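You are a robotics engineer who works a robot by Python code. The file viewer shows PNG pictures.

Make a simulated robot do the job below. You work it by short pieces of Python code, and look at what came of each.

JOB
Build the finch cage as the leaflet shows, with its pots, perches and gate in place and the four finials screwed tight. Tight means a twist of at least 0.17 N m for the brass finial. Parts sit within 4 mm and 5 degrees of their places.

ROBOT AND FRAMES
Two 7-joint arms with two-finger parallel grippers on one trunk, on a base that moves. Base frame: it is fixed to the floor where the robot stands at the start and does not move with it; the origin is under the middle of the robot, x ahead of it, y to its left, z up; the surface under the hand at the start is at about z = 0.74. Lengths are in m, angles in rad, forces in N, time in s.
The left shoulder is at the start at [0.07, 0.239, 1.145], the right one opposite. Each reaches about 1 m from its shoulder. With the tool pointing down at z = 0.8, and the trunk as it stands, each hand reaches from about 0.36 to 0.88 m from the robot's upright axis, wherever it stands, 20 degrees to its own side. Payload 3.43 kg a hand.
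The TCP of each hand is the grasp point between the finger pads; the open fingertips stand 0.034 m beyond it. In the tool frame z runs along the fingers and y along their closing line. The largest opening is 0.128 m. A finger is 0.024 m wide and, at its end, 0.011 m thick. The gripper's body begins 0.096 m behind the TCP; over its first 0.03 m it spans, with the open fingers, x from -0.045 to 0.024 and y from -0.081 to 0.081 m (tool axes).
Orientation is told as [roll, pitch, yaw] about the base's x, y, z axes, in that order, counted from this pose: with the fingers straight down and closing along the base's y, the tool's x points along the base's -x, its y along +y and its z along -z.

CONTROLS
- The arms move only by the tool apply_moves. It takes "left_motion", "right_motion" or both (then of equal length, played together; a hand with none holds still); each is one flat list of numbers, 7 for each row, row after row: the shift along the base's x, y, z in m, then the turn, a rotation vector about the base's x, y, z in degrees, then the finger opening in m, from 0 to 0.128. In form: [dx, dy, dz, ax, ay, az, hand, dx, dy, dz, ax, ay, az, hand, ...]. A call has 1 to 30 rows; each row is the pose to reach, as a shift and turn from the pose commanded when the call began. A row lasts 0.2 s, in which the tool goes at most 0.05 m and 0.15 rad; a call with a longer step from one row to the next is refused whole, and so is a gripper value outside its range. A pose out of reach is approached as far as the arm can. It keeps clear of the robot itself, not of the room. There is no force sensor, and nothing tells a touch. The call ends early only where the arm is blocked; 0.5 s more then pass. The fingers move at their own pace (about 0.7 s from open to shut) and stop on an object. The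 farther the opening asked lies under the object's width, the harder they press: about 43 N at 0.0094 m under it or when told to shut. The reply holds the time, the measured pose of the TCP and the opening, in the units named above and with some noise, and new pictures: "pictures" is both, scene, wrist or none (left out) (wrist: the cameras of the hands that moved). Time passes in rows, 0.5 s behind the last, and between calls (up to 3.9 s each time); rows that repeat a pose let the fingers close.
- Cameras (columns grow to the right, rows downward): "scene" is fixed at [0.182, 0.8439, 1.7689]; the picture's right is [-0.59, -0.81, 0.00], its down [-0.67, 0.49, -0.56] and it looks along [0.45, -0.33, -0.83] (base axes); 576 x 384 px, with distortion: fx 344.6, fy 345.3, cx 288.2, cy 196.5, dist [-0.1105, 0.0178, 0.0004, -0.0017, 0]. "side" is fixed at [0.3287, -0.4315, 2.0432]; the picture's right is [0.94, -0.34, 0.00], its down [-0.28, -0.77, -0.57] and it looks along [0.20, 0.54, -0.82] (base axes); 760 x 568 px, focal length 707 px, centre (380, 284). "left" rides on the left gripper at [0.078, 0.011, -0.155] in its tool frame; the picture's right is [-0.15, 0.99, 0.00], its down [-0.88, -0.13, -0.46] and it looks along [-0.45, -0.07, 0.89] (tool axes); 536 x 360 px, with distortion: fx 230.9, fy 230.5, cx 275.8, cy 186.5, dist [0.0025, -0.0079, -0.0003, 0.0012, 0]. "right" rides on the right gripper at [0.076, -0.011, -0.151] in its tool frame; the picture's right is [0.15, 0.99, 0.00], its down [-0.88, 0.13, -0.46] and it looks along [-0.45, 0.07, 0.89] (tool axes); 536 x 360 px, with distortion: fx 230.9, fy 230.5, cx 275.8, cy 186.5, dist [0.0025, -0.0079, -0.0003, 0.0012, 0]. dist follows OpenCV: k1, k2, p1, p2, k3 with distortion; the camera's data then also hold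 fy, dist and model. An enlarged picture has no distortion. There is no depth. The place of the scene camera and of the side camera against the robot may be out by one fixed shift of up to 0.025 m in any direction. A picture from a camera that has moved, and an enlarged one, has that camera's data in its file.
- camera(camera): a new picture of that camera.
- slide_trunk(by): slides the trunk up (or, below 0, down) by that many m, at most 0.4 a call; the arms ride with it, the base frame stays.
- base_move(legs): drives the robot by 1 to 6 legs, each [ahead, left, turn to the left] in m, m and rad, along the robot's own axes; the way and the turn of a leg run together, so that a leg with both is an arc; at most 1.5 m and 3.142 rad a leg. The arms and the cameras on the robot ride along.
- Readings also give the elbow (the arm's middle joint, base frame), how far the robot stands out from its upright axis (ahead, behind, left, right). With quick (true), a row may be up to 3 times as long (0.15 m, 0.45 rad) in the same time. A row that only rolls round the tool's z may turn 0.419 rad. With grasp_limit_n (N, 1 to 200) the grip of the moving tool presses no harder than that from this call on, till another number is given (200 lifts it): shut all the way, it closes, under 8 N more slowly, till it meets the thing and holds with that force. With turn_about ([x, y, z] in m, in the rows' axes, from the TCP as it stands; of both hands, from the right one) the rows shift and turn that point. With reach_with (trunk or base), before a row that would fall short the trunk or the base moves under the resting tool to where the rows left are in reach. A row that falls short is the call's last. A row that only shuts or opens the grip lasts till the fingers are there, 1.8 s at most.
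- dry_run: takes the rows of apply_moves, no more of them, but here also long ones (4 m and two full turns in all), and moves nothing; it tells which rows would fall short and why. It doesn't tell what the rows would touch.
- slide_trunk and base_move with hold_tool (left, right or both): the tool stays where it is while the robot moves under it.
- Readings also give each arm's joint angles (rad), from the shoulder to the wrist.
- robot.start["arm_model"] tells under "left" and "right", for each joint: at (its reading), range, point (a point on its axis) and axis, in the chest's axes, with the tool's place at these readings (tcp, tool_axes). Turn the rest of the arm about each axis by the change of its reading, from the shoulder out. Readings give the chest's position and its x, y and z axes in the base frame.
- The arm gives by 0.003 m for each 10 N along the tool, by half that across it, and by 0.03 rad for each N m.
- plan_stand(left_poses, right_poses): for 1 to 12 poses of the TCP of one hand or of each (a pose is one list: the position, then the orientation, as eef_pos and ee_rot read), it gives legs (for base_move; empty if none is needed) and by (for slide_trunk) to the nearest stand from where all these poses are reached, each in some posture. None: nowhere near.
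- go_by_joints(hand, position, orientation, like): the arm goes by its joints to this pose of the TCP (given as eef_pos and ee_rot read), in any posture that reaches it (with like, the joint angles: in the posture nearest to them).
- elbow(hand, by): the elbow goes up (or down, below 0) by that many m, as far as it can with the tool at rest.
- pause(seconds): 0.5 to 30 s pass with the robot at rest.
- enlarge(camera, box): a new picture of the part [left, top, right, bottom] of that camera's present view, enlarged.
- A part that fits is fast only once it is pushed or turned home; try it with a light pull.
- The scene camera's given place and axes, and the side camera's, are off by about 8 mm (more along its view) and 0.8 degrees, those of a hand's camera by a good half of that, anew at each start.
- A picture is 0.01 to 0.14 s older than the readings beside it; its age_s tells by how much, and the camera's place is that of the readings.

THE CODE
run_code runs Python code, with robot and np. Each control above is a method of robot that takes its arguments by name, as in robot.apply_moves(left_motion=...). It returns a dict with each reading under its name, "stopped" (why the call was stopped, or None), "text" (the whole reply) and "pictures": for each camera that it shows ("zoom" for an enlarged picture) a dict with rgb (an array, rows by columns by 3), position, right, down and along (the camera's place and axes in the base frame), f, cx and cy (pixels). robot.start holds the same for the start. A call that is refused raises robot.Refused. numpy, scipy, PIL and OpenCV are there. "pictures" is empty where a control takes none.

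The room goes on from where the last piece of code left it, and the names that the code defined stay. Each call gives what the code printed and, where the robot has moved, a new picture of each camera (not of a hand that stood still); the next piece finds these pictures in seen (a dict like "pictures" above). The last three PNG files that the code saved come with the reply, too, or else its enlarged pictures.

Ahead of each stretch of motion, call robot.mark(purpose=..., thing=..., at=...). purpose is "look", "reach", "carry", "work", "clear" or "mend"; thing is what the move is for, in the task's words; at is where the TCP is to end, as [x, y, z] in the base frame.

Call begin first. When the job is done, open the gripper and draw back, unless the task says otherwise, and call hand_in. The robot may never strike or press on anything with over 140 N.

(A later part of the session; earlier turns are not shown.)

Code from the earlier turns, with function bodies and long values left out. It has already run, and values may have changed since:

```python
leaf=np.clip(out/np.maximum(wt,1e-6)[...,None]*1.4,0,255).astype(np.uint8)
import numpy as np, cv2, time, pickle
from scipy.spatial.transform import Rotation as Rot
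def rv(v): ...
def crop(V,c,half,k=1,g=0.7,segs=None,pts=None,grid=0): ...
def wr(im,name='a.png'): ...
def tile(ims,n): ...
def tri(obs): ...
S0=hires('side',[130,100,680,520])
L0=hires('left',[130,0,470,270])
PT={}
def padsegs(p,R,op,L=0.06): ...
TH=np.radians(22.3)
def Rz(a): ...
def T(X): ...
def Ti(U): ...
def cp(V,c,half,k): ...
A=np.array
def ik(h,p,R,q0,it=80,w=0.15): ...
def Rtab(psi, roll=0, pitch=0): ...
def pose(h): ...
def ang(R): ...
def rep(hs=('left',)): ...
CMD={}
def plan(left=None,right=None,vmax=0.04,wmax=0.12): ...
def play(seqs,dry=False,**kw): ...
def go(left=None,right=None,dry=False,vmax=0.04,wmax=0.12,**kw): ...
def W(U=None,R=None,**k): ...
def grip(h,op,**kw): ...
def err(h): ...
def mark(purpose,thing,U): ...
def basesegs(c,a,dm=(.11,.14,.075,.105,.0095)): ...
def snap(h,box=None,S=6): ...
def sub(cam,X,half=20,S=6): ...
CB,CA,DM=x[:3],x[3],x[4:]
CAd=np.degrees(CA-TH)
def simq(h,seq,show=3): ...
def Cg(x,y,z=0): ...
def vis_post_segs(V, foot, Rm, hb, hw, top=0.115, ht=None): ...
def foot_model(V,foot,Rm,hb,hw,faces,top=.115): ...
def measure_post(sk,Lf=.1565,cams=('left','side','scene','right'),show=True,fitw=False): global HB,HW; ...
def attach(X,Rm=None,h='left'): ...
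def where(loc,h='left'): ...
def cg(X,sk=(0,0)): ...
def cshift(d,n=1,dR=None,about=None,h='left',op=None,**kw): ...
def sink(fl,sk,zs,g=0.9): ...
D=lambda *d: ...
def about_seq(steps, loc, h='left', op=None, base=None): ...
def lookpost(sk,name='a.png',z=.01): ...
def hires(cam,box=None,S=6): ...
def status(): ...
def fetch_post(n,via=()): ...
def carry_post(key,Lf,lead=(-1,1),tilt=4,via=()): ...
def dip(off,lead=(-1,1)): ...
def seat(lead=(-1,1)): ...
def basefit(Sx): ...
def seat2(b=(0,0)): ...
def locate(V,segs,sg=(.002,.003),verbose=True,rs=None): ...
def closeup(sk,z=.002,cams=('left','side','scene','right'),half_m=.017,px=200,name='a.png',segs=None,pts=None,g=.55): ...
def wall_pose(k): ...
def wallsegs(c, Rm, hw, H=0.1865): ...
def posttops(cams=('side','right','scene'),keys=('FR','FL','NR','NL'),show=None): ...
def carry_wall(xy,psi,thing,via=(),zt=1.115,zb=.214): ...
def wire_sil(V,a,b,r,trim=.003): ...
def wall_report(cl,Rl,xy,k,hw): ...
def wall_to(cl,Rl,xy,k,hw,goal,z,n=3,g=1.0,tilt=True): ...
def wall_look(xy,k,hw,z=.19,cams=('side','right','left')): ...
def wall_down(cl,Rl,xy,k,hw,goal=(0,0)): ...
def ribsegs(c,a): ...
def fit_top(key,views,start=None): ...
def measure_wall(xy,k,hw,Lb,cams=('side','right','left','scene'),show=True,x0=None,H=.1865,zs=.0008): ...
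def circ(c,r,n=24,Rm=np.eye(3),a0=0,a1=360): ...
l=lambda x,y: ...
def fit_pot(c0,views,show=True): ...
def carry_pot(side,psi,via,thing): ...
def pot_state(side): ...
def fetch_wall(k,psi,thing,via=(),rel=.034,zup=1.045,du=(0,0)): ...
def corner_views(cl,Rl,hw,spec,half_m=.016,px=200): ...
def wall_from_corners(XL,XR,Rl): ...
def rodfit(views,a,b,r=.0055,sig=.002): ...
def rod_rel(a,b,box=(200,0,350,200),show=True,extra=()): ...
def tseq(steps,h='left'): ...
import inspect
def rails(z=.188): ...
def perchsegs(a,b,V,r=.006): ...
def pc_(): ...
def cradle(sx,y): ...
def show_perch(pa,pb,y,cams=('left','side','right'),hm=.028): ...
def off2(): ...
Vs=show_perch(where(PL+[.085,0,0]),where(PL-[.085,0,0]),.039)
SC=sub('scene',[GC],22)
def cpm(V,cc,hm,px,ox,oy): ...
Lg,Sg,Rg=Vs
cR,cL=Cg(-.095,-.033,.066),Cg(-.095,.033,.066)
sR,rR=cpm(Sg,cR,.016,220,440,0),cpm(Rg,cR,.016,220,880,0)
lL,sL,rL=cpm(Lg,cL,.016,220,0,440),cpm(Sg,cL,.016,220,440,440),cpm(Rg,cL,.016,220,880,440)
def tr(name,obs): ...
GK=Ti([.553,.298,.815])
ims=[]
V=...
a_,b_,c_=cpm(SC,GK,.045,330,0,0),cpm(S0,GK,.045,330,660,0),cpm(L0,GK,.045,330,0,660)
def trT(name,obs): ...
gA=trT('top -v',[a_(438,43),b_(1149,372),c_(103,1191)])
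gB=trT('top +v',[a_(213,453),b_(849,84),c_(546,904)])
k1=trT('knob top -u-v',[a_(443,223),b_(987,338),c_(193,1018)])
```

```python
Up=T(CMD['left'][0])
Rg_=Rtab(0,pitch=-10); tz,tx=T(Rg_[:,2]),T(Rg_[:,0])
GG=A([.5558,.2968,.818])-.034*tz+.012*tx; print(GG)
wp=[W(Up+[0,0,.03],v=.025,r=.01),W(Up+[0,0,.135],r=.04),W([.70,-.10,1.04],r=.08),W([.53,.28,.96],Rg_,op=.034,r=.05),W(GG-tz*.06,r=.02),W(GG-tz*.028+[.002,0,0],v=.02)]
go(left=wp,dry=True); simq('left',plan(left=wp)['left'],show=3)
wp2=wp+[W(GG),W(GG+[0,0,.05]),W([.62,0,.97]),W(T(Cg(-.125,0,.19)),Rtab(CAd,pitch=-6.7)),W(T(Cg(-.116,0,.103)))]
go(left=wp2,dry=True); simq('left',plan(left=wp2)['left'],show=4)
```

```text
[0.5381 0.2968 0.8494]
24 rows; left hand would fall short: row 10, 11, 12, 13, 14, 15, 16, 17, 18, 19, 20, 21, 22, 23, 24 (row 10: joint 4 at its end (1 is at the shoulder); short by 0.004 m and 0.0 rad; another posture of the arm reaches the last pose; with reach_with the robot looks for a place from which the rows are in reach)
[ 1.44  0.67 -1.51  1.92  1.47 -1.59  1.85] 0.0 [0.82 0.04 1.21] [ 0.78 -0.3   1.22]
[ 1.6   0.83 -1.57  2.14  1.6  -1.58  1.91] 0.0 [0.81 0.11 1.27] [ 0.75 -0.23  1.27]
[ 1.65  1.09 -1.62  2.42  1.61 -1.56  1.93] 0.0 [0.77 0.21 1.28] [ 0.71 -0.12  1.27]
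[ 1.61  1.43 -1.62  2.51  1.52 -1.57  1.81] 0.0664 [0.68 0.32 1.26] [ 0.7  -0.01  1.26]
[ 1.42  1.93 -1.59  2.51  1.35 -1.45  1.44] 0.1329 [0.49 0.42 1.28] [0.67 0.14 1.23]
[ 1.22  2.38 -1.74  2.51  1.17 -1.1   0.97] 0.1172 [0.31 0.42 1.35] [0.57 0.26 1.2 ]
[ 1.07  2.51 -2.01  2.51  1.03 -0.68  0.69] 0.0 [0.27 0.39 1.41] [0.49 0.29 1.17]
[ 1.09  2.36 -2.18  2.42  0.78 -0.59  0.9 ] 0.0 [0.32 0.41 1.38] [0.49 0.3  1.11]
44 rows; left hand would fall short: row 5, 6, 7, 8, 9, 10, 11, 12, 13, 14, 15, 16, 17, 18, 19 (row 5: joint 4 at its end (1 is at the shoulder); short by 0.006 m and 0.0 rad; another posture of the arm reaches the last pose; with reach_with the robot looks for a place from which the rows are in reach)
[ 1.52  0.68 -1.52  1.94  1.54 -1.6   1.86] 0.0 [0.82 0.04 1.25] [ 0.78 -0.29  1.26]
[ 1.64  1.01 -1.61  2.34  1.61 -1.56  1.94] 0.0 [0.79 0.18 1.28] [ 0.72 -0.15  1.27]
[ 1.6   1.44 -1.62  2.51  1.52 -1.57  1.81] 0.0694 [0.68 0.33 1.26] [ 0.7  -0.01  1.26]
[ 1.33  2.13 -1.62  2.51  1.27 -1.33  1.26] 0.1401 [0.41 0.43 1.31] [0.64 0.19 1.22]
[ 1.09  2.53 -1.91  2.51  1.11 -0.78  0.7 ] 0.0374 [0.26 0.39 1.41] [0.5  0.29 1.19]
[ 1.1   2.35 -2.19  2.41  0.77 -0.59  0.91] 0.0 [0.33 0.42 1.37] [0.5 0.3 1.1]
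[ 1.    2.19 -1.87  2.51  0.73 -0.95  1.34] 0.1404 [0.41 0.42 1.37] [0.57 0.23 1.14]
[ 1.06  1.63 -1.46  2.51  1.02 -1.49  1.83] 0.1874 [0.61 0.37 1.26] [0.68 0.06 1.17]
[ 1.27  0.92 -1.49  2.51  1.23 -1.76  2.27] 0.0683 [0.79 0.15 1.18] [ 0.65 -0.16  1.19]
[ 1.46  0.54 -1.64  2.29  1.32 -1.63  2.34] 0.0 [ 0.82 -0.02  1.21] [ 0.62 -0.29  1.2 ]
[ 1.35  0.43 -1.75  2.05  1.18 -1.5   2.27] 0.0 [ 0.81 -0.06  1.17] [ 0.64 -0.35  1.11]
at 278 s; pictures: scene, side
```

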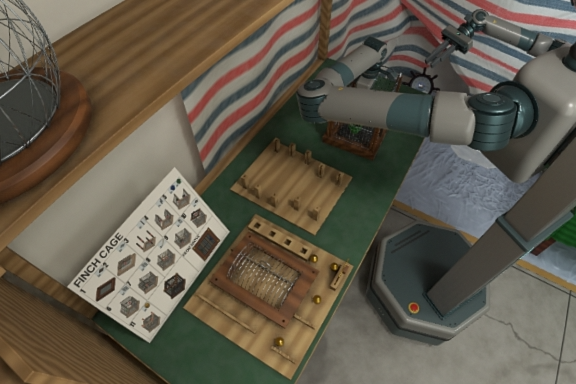

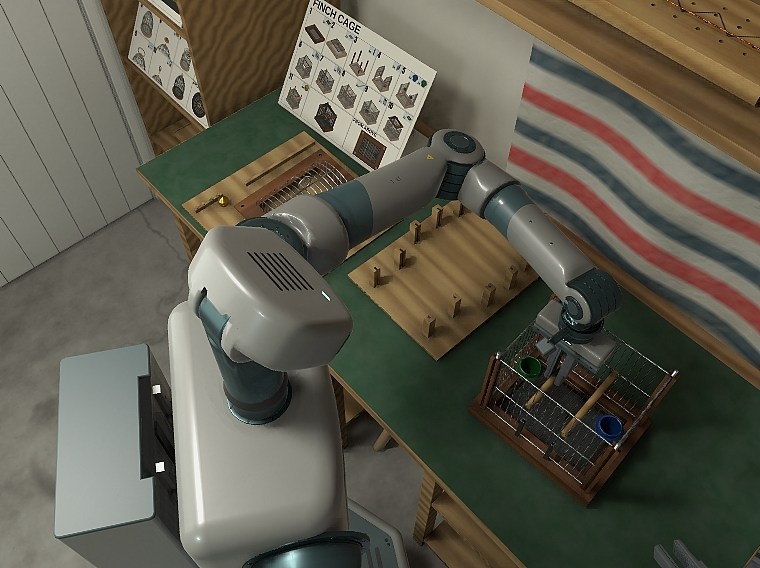

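```python
Rg_=Rtab(0,pitch=-9); tz,tx=T(Rg_[:,2]),T(Rg_[:,0])
GG=A([.5558,.2968,.818])-.034*tz+.012*tx; print(GG)
wp=[W(Up+[0,0,.03],v=.025,r=.01),W(Up+[0,0,.135],r=.04),W([.785,-.10,1.04],r=.08),W([.745,.19,.97],Rtab(2),r=.1),W([.62,.30,.92],op=.034,r=.05),W(GG-tz*.05+[.008,0,0],Rg_,r=.025),W(GG-tz*.028+[.002,0,0],v=.02)]
go(left=wp,dry=True); simq('left',plan(left=wp)['left'],show=2)
wp2=wp+[W(GG,r=0),W(GG+[0,0,.035],r=.01),W([.63,.29,.92],r=.05),W([.76,.14,.95],r=.1),W([.77,-.06,.97],Rtab(CAd,pitch=-5.7),r=.08),W([.655,-.20,.98],r=.06),W(T(Cg(-.135,0,.19))),W(T(Cg(-.116,0,.103)))]
go(left=wp2,dry=True); simq('left',plan(left=wp2)['left'][28:],show=2)
```

```text
[0.5386 0.2968 0.8497]
25 rows; every row is in reach
[ 1.29  0.65 -1.49  1.88  1.33 -1.55  1.82] 0.0 [0.81 0.04 1.16] [ 0.78 -0.3   1.15]
[ 1.43  0.67 -1.51  1.92  1.46 -1.59  1.85] 0.0 [0.82 0.04 1.21] [ 0.78 -0.3   1.22]
[ 1.57  0.76 -1.54  2.    1.59 -1.6   1.84] 0.0 [0.82 0.07 1.26] [ 0.78 -0.26  1.27]
[ 1.62  0.95 -1.59  2.12  1.61 -1.57  1.78] 0.0 [0.8  0.15 1.27] [ 0.78 -0.18  1.27]
[ 1.63  1.14 -1.61  2.22  1.6  -1.57  1.68] 0.0 [0.76 0.23 1.27] [ 0.78 -0.11  1.27]
[ 1.6   1.35 -1.61  2.29  1.57 -1.56  1.53] 0.0 [0.71 0.3  1.26] [ 0.78 -0.03  1.26]
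[ 1.53  1.55 -1.59  2.32  1.53 -1.52  1.35] 0.0 [0.64 0.36 1.26] [0.77 0.04 1.24]
[ 1.42  1.74 -1.56  2.3   1.5  -1.45  1.13] 0.0 [0.57 0.4  1.27] [0.75 0.12 1.22]
[ 1.3   1.92 -1.58  2.28  1.47 -1.31  0.93] 0.0 [0.5  0.42 1.29] [0.73 0.19 1.2 ]
[ 1.2   2.09 -1.66  2.29  1.43 -1.14  0.78] 0.0 [0.44 0.43 1.32] [0.68 0.25 1.18]
[ 1.12  2.23 -1.8   2.31  1.36 -0.94  0.67] 0.0 [0.38 0.42 1.36] [0.62 0.29 1.16]
[ 1.09  2.38 -2.04  2.42  1.02 -0.68  0.75] 0.0 [0.32 0.41 1.38] [0.52 0.3  1.14]
[ 1.09  2.36 -2.16  2.42  0.82 -0.61  0.88] 0.0 [0.33 0.41 1.38] [0.5  0.3  1.11]
48 rows; every row is in reach
[ 0.96  2.06 -1.59  2.4   1.17 -0.9   1.02] 0.0 [0.46 0.42 1.36] [0.66 0.22 1.17]
[ 0.95  1.88 -1.4   2.39  1.22 -1.08  1.17] 0.0 [0.53 0.41 1.32] [0.7  0.15 1.18]
[ 0.96  1.66 -1.25  2.39  1.26 -1.3   1.34] 0.0 [0.61 0.38 1.27] [0.73 0.08 1.19]
[ 1.02  1.42 -1.18  2.39  1.29 -1.51  1.54] 0.0 [0.68 0.33 1.22] [ 0.74 -0.    1.2 ]
[ 1.12  1.19 -1.22  2.41  1.3  -1.66  1.77] 0.0 [0.73 0.26 1.19] [ 0.72 -0.08  1.21]
[ 1.24  0.98 -1.35  2.46  1.32 -1.72  2.04] 0.0 [0.78 0.17 1.18] [ 0.68 -0.15  1.21]
[ 1.36  0.75 -1.5   2.44  1.34 -1.71  2.28] 0.0 [0.81 0.08 1.19] [ 0.64 -0.21  1.21]
[ 1.44  0.55 -1.6   2.28  1.35 -1.64  2.34] 0.0 [ 0.82 -0.01  1.21] [ 0.63 -0.29  1.2 ]
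[ 1.43  0.43 -1.69  2.11  1.3  -1.55  2.3 ] 0.0 [ 0.81 -0.06  1.2 ] [ 0.63 -0.35  1.17]
[ 1.35  0.44 -1.74  2.04  1.19 -1.5   2.25] 0.0 [ 0.81 -0.06  1.17] [ 0.65 -0.35  1.11]
at 278 s; pictures: scene, side
```

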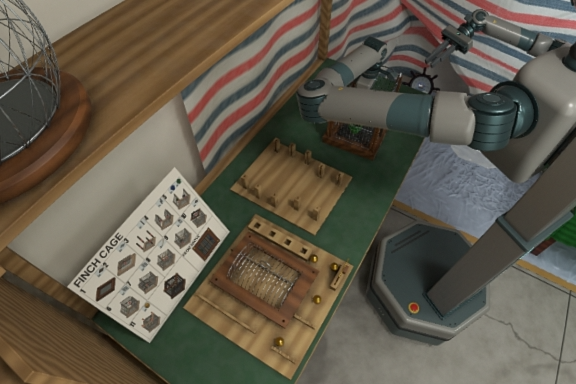

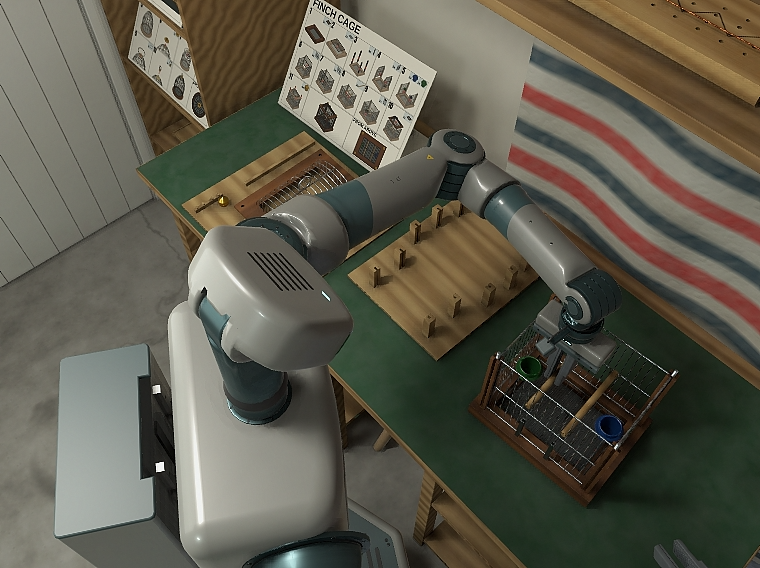

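```python
mark('clear','perch',Up+[0,0,.13])
r=play(tseq([((0,0,-.5),.016),((0,0,0),.02),((0,0,2),.02)]),grasp_limit_n=200)
mark('reach','gate',GG)
r=go(left=wp); rep(); print(err('left'))
VG=snap('left')
p,R=pose('left')
def gatesegs(o,Rm,V=None):
    # o: middle of top rail axis; Rm columns: x (away from knob), y (along), z (up)
    f=lambda x,y,z:o+Rm@A([x,y,z]); s=[(f(0,-.033,0),f(0,.033,0)),(f(0,-.033,0),f(0,-.033,-GH)),(f(0,.033,0),f(0,.033,-GH)),(f(0,-.033,-GH),f(0,.033,-GH))]
    K=[f(x,y,z) for z in(-.002,-.016) for x,y in((0,-.012),(-.012,-.012),(-.012,.012),(0,.012))]
    return s+[(K[i],K[j]) for i,j in((0,1),(1,2),(2,3),(5,6),(1,5),(2,6))]
GH=.085; go0=(gA+gB)/2; Rgate=Rz(TH)@rv([0,-np.radians(3.3),0])
wr(crop(VG,VG.proj(go0)[0]+[0,-60],(520,420),1.2,segs=gatesegs(go0,Rgate)+padsegs(p,R,VG.op)))
```

```text
left t=285.7 T [0.5335 0.2977 0.8773] rpy [ 0.06 -9.    0.1 ] op 0.0338 q [1.196, 2.428, -2.173, 2.429, 0.894, -0.7, 0.752] elb [0.288 0.414 1.354] chest z 1.2577
(array([-2.77,  0.94, -0.06]), array([0.06, 0.  , 0.11]))
at 286 s; pictures: scene, left, side, a.png
```

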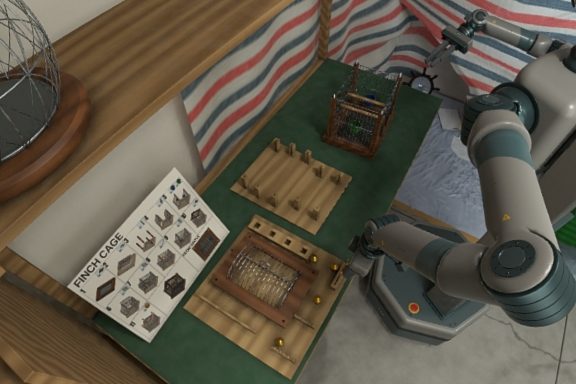

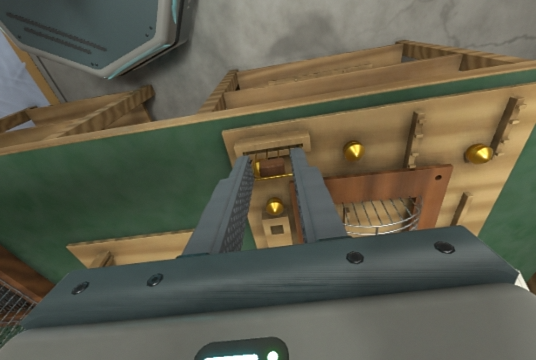

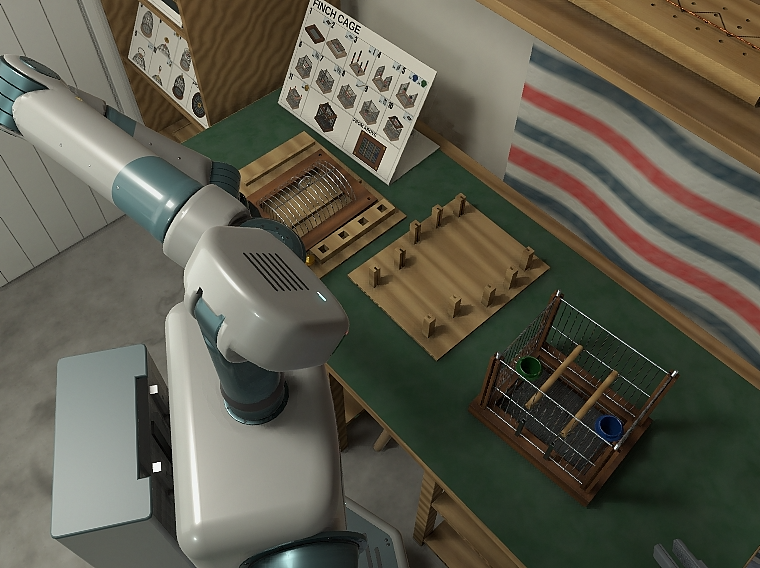

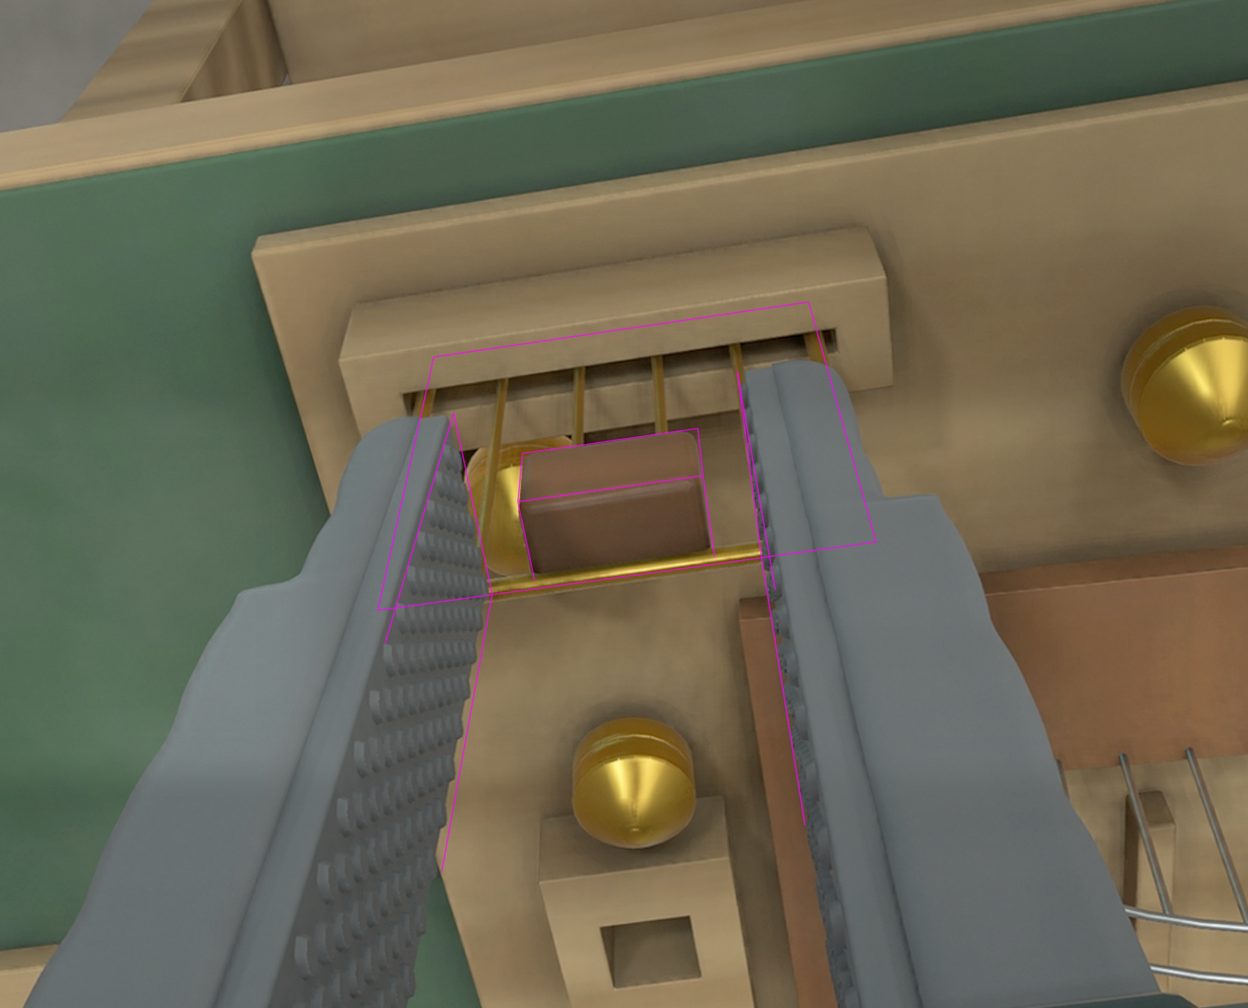

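```python
U=T(pose('left')[0]); d=(GG-[.0006,0,0]-U)*1000; print(d)
r=play(tseq([(d*s*[s,1,1],None) for s in (.3,.65,.9,1)])); rep(); print(err('left'),(T(pose('left')[0])-GG)*1000)
p,R=pose('left'); V=snap('left',[190,80,360,230]); V2=sub('scene',[GK],10)
k=np.linalg.norm(GK-V2.pose()[0])/V2.f
wr(np.hstack([crop(V,V.proj(go0)[0]+[0,-100],(400,350),1.0,segs=gatesegs(go0,Rgate)+padsegs(p,R,V.op)),crop(V2,V2.proj(GK)[0],.04/k,350/(.04/k))[:700]]))
```

```text
[  4.5521  -0.9367 -27.5958]
left t=287.6 T [0.5382 0.296  0.8504] rpy [ 0.06 -9.    0.1 ] op 0.0338 q [1.229, 2.36, -2.251, 2.395, 0.792, -0.682, 0.846] elb [0.314 0.424 1.332] chest z 1.2582
(array([-2.62,  0.16,  0.64]), array([0.06, 0.  , 0.11])) [-0.4501 -0.7755  0.6958]
at 288 s; pictures: scene, left, side, a.png
```

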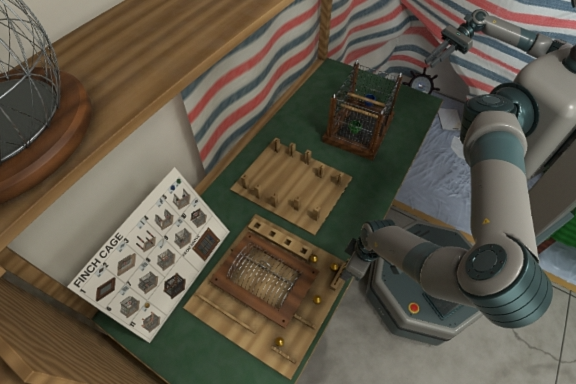

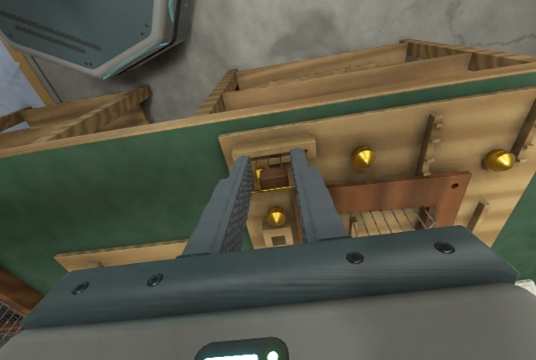

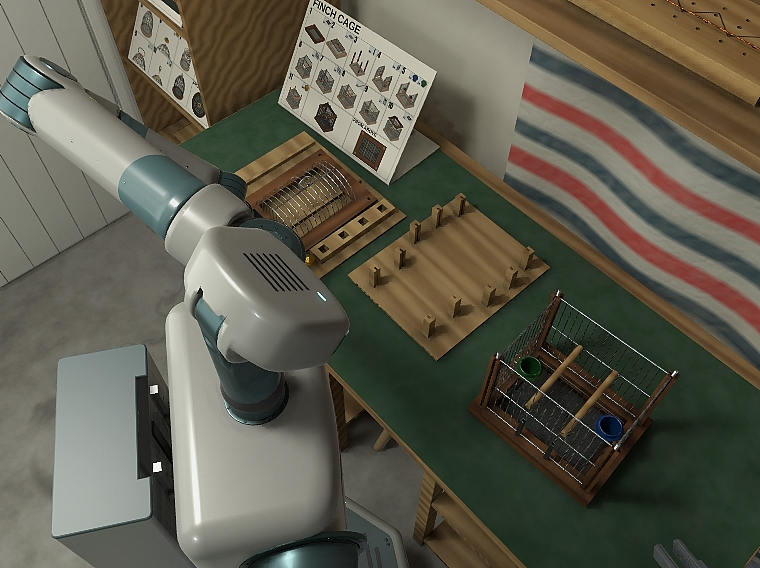

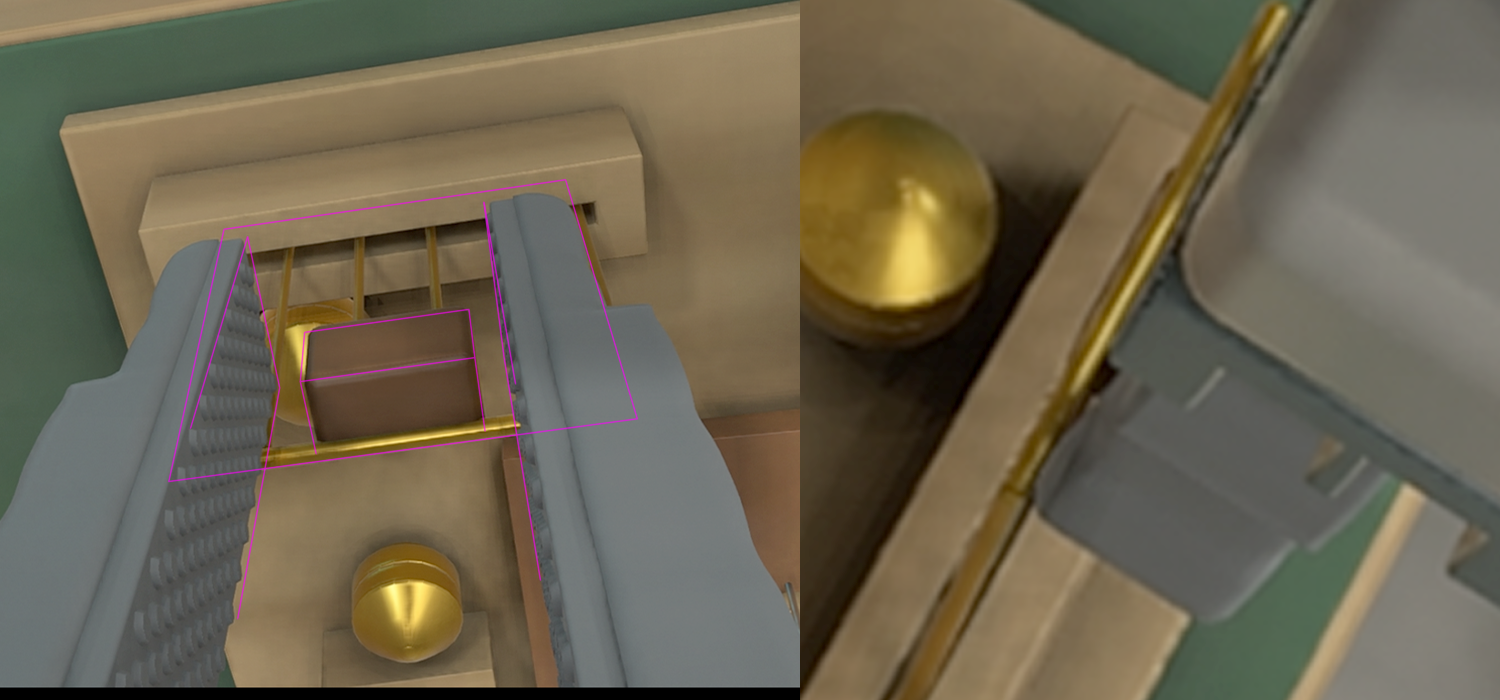

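```python
r=play(tseq([((.3,.3,-1.2),.028),((.3,.3,-1.5),.0)]),grasp_limit_n=30); r=grip('left',0.0); rep(); print(err('left'))
p,R=pose('left'); V=snap('left',[190,80,360,230]); V2=sub('scene',[GK],10)
wr(np.hstack([crop(V,V.proj(go0)[0]+[0,-100],(400,350),1.0,segs=gatesegs(go0,Rgate)+padsegs(p,R,V.op)),crop(V2,V2.proj(GK)[0],.04/k,350/(.04/k))[:700]]))
```

```text
left t=288.7 T [0.5395 0.2957 0.85  ] rpy [ 0.17 -9.    0.27] op 0.0228 q [1.232, 2.36, -2.257, 2.396, 0.787, -0.684, 0.852] elb [0.318 0.426 1.329] chest z 1.2582
(array([-1.64, -0.45,  1.74]), array([0.17, 0.  , 0.3 ]))
at 289 s; pictures: scene, left, side, a.png
```

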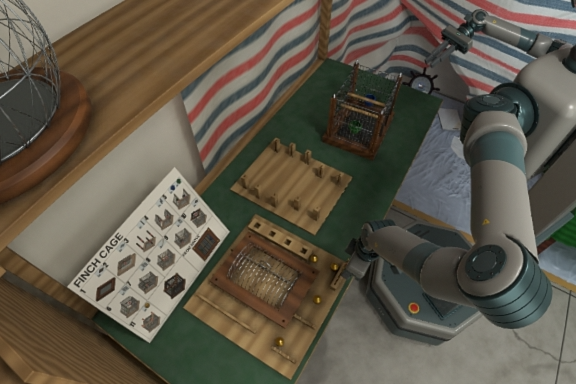

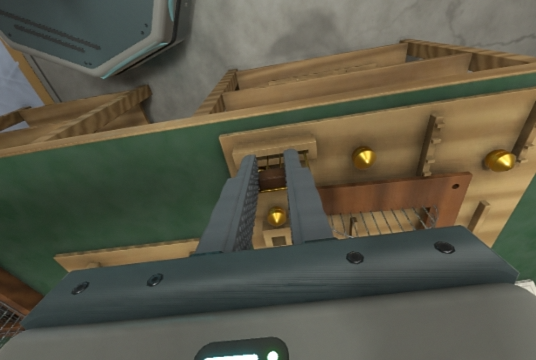

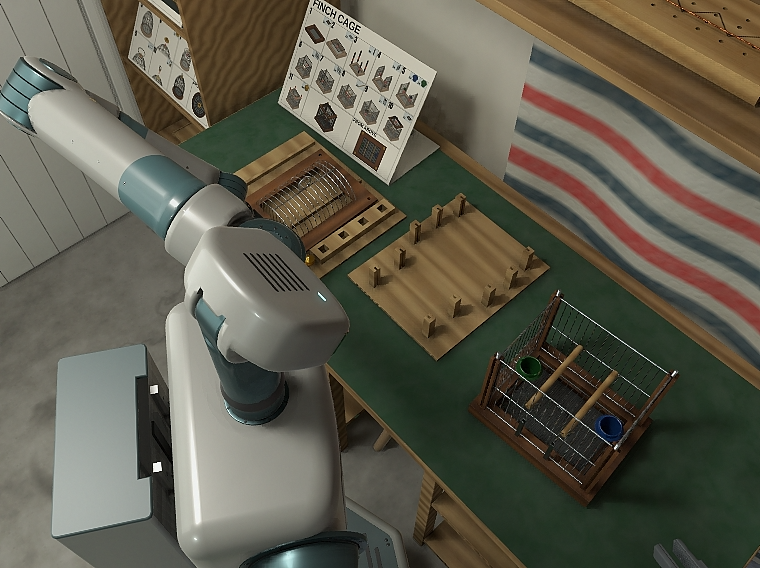

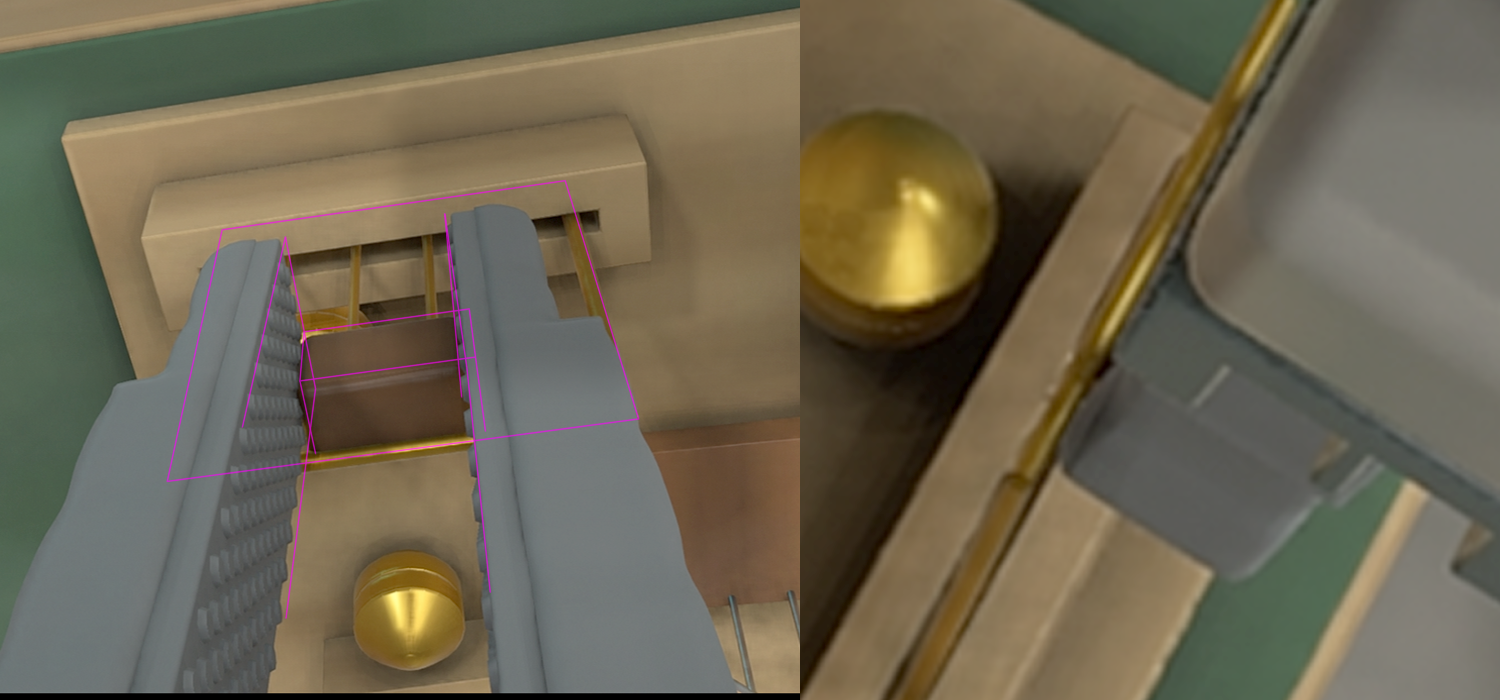

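```python
GO,GR=attach(Ti([.5575,.2958,.8355]),Rz(TH)@rv([0,-np.radians(2.6),0])); print(GO)
def gate_tcp(x,y,zb,lean=0):
    Rm=Rz(CA)@rv([0,-np.radians(lean),0]); R=Rm@GR.T; top=Cg(x,y,zb)+Rm@A([0,0,GH]); return T(top-R@GO),R
Up=T(CMD['left'][0]); tg,Rt=gate_tcp(-.106,0,.080); print(tg,ang(Rt))
mark('carry','gate',gate_tcp(-.0965,0,.0015)[0])
wp=[W(Up+[-.001,0,.028],v=.012,r=.004),W(Up+[.005,0,.05],v=.025,r=.02),W([.63,.29,.945],r=.05),W([.765,.14,1.0],r=.1),W([.77,-.08,1.10],Rt,r=.08),W([.68,-.25,1.11],r=.05),W(tg+[-.012,0,.11],r=.05),W(tg+[0,0,.025],r=.02),W(tg+[.002,0,0],v=.02)]
go(left=wp,dry=True); simq('left',plan(left=wp)['left'],show=3)
```

```text
[-0.0156 -0.0001  0.0171]
[ 0.6629 -0.347   0.953 ] [ 0.1844 -6.3955  4.8241]
29 rows; every row is in reach
[ 1.1   2.32 -2.19  2.4   0.77 -0.61  0.93] 0.0 [0.34 0.42 1.37] [0.5 0.3 1.1]
[ 0.77  2.29 -1.84  2.42  0.95 -0.51  0.97] 0.0 [0.4  0.4  1.44] [0.55 0.29 1.15]
[ 0.6   2.19 -1.39  2.41  1.23 -0.65  1.01] 0.0 [0.47 0.39 1.45] [0.64 0.24 1.2 ]
[ 0.56  1.98 -0.97  2.4   1.38 -1.    1.15] 0.0 [0.54 0.39 1.39] [0.71 0.15 1.23]
[ 0.52  1.57 -0.46  2.41  1.48 -1.59  1.39] 0.0 [0.63 0.36 1.26] [0.73 0.04 1.28]
[ 1.15  1.16 -0.83  2.37  1.58 -1.95  1.72] 0.0 [0.74 0.25 1.2 ] [ 0.74 -0.07  1.32]
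[ 1.57  0.9  -1.3   2.35  1.67 -1.82  2.05] 0.0 [0.8  0.14 1.27] [ 0.7  -0.17  1.34]
[ 1.76  0.6  -1.57  2.27  1.68 -1.63  2.27] 0.0 [0.81 0.02 1.33] [ 0.65 -0.28  1.33]
[ 1.7   0.41 -1.74  2.14  1.53 -1.48  2.33] 0.0 [ 0.81 -0.07  1.31] [ 0.63 -0.35  1.25]
[ 1.58  0.41 -1.8   2.11  1.38 -1.45  2.32] 0.0 [ 0.81 -0.07  1.26] [ 0.64 -0.35  1.19]
at 289 s; pictures: scene, side
```

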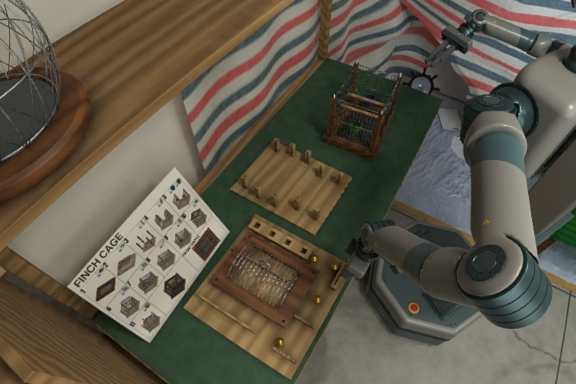

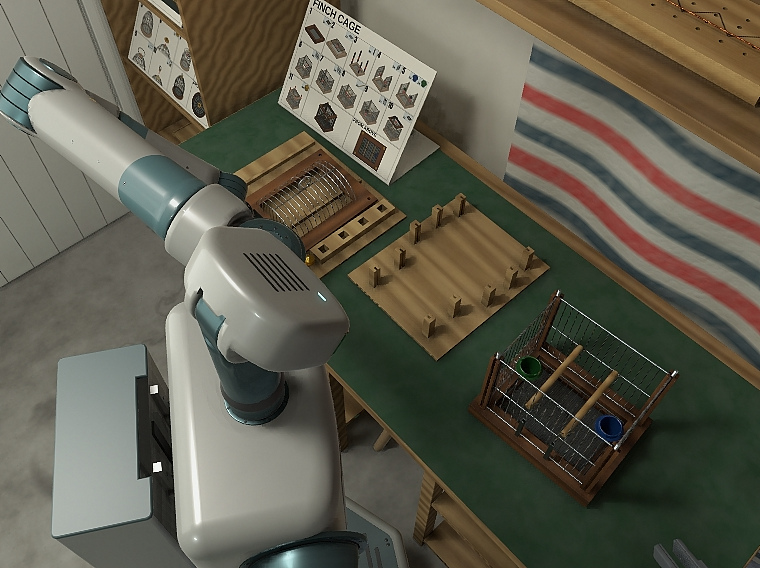

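```python
r=go(left=wp); rep(); print(err('left'))
def guidesegs():
    s=[]
    for sy in (-1,1):
        P=[(-100.5,29.1),(-100.5,37),(-92.5,37),(-92.5,29.1),(-94,29.1),(-94,35.3),(-99,35.3),(-99,29.1),(-100.5,29.1)]
        P=[Cg(x/1000,sy*y/1000,.0701) for x,y in P]; s+=list(zip(P[:-1],P[1:]))
    return s
def gate_now():
    p,R=pose('left'); return p+R@GO,R@GR
def gate_views(cams=('left','side','right')):
    Vs=[]
    for cam in cams:
        V=snap('left',[100,0,440,250]) if cam=='left' else sub(cam,[Cg(x,y_,z) for x in(-.12,.11) for y_ in (-.14,.14) for z in (0,.21)],10)
        locate(V,basesegs(CB,CA,DM),verbose=False); Vs.append(V)
    return Vs
def show_gate(Vs,zc=.075,hm=.02,top=False):
    o,Rm=gate_now(); ims=[]
    for y in (-.033,.033):
        for V in Vs:
            cc=o+Rm@A([0,y,0]) if top else Cg(-.099,y,zc); k=np.linalg.norm(cc-V.pose()[0])/V.f; half=hm/k
            ims.append(crop(V,V.proj(cc)[0],half,220/half,g=.6,segs=gatesegs(o,Rm)[:4]+guidesegs()))
    return tile(ims,len(Vs))
Vs=gate_views(); wr(show_gate(Vs)); wr(show_gate(Vs,top=True),'b.png')
o,Rm=gate_now(); print(cg(o,(0,0)),cg(o-Rm[:,2]*GH,(0,0)))
```

```text
left t=295.7 T [ 0.6649 -0.3482  0.9532] rpy [ 0.29 -6.36  5.03] op 0.0228 q [1.461, 0.424, -1.66, 2.122, 1.332, -1.587, 2.316] elb [ 0.817 -0.064  1.214] chest z 1.2629
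(array([-0.  , -1.26,  0.24]), array([0.1 , 0.04, 0.22]))
[-0.1041 -0.0013  0.1652] [-0.1042 -0.0012  0.0802]
at 296 s; pictures: scene, left, side, a.png, b.png
```

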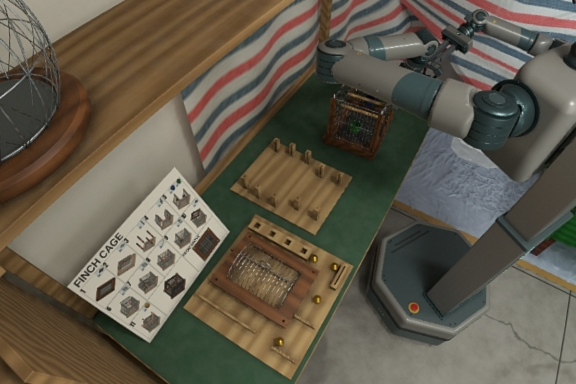

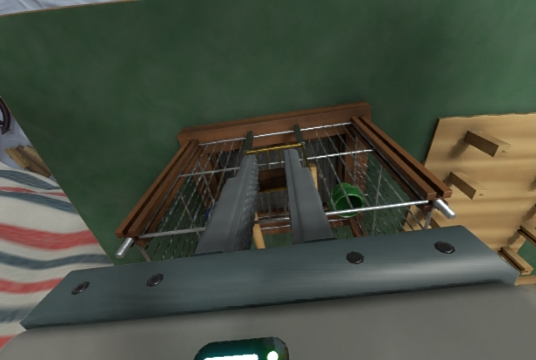

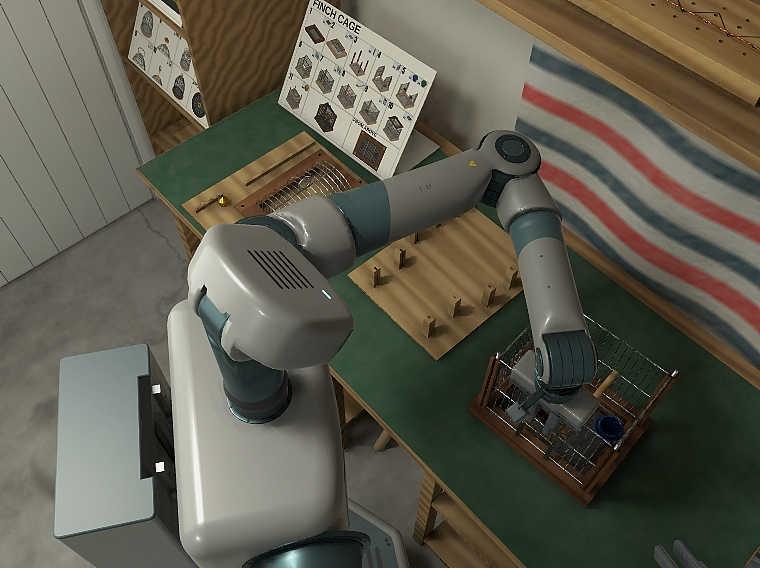

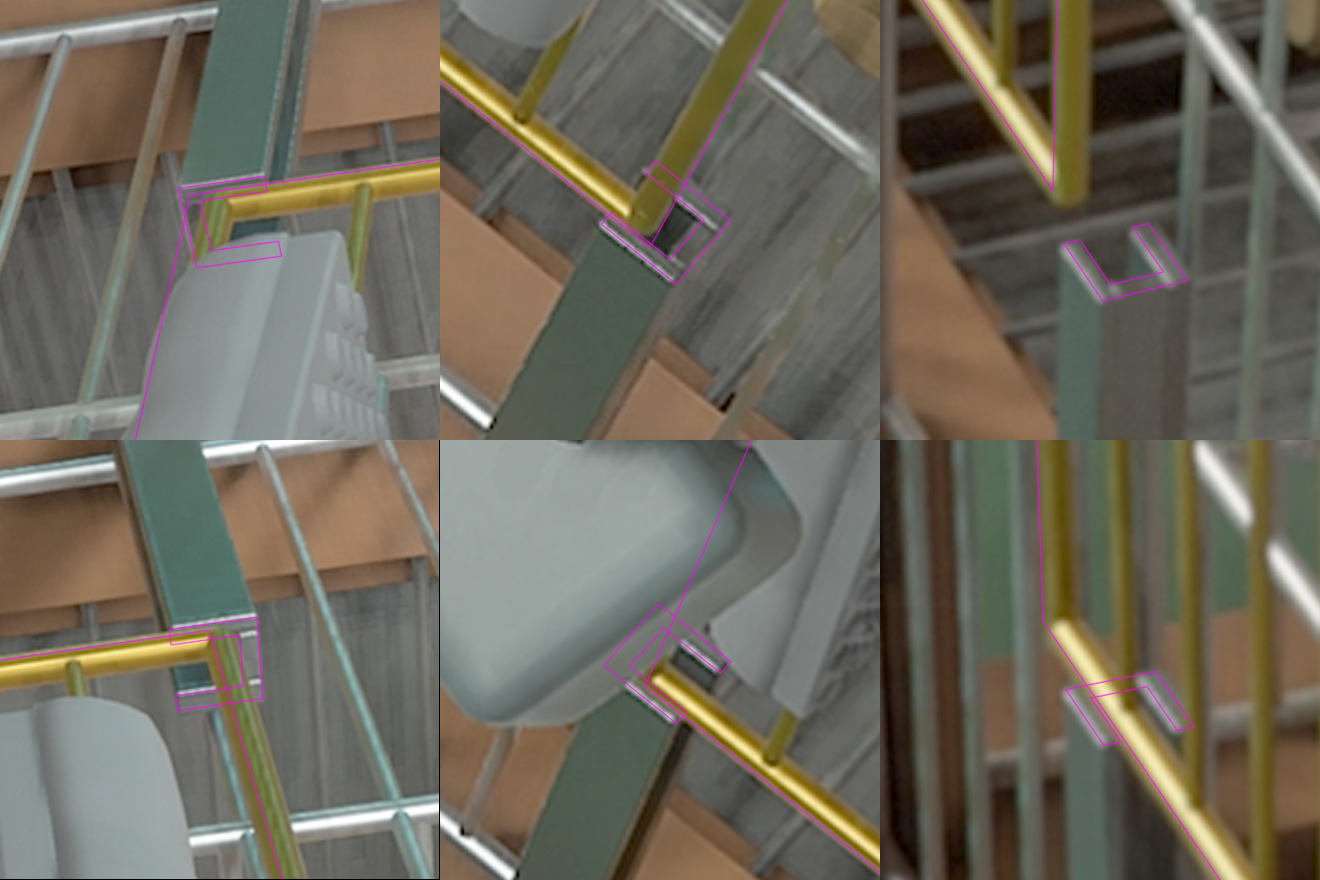

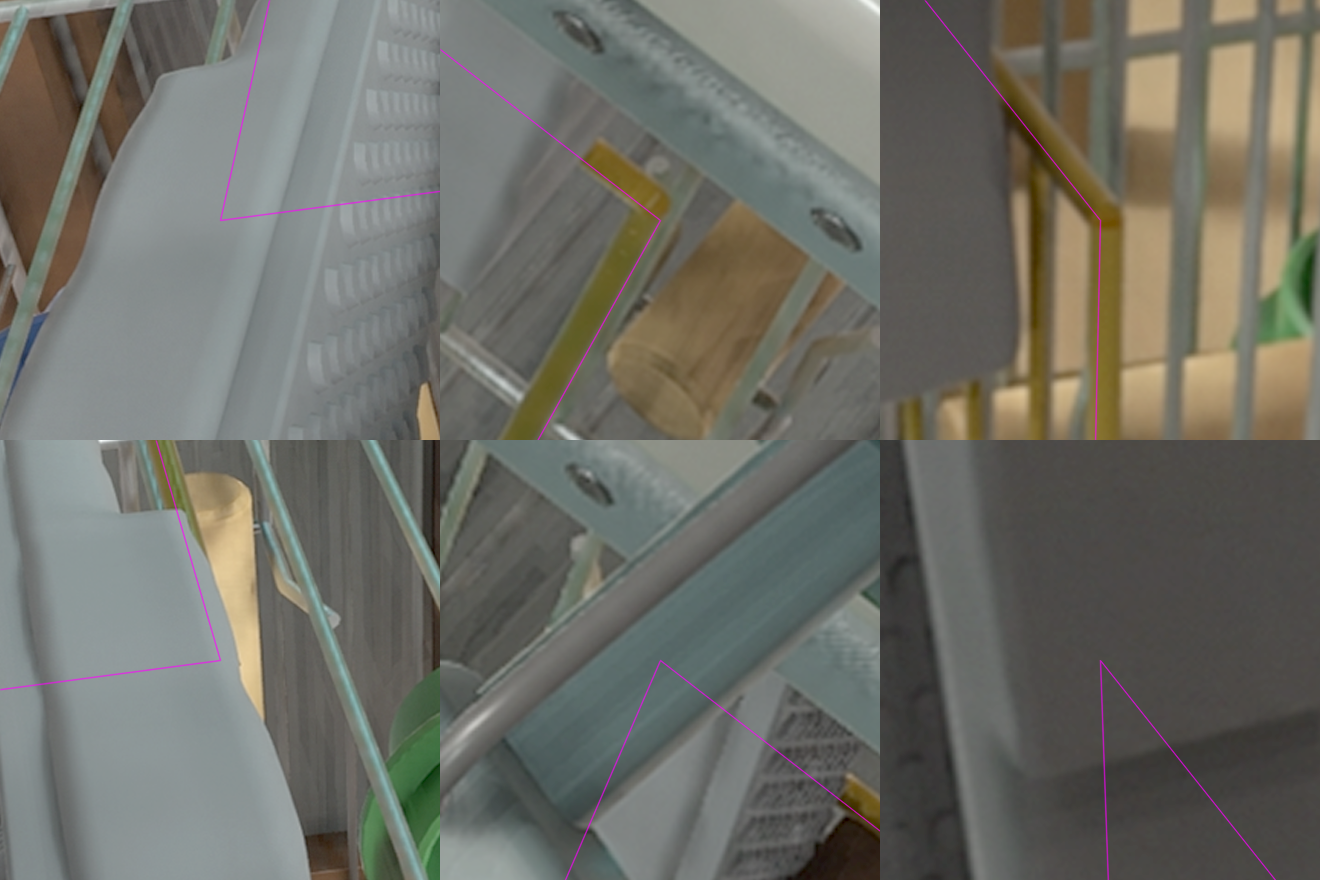

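```python
o,Rm=gate_now()
def gm(j,i,top=False,zc=.075,hm=.02):
    y=(-.033,.033)[j]; cc=o+Rm@A([0,y,0]) if top else Cg(-.099,y,zc); return cpm(Vs[i],cc,hm,220,440*i,440*j)
def tr(name,obs):
    X,e=tri(obs); print(name,(cg(X,(0,0))*1000).round(1),e); return X
bR=tr('bR',[gm(0,0)(219,209),gm(0,1)(647,216),gm(0,2)(1072,189)])
bL=tr('bL',[gm(1,0)(226,645),gm(1,1)(655,673),gm(1,2)(1062,625)])
tR=tr('tR',[gm(0,1,True)(657,202),gm(0,2,True)(1106,213)])
```

```text
bR [-101.3  -32.3   78.3] [0.19, 0.26, 0.07]
bL [-102.2   32.7   79. ] [0.61, 0.64, 0.12]
tR [-102.8  -33.1  165. ] [0.11, 0.11]
at 296 s; pictures: none, as the robot has not moved
```

```python
GH=.0865
Rm=Rz(CA)@rv(np.radians([.55,-1.0,.7])); bm=(bR+bL)/2
GB,GR=attach(bm,Rm); GO,_=attach(bm+Rm[:,2]*GH)
def gb():
    p,R=pose('left'); return (cg(p+R@GB,(0,0))*1000).round(2),np.degrees(Rot.from_matrix(Rz(CA).T@R@GR).as_rotvec()).round(2)
c,a=gb(); print(c,a)
d=A([-96.7,0,74.2])-c
r=play(about_seq([(d*[.6,.6,.2],-a*.6),(d*[.95,.95,.6],-a),(d,-a)],GB)); print(gb(),err('left'))
Vs=gate_views(); wr(show_gate(Vs,zc=.072,hm=.012))
```

```text
[-101.74    0.2    78.63] [ 0.55 -1.    0.7 ]
(array([-99.33,  -0.43,  75.72]), array([ 0.21, -0.09,  0.03])) (array([-2.72, -2.28,  1.73]), array([ 0.31, -0.02,  0.25]))
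at 297 s; pictures: scene, left, side, a.png
```

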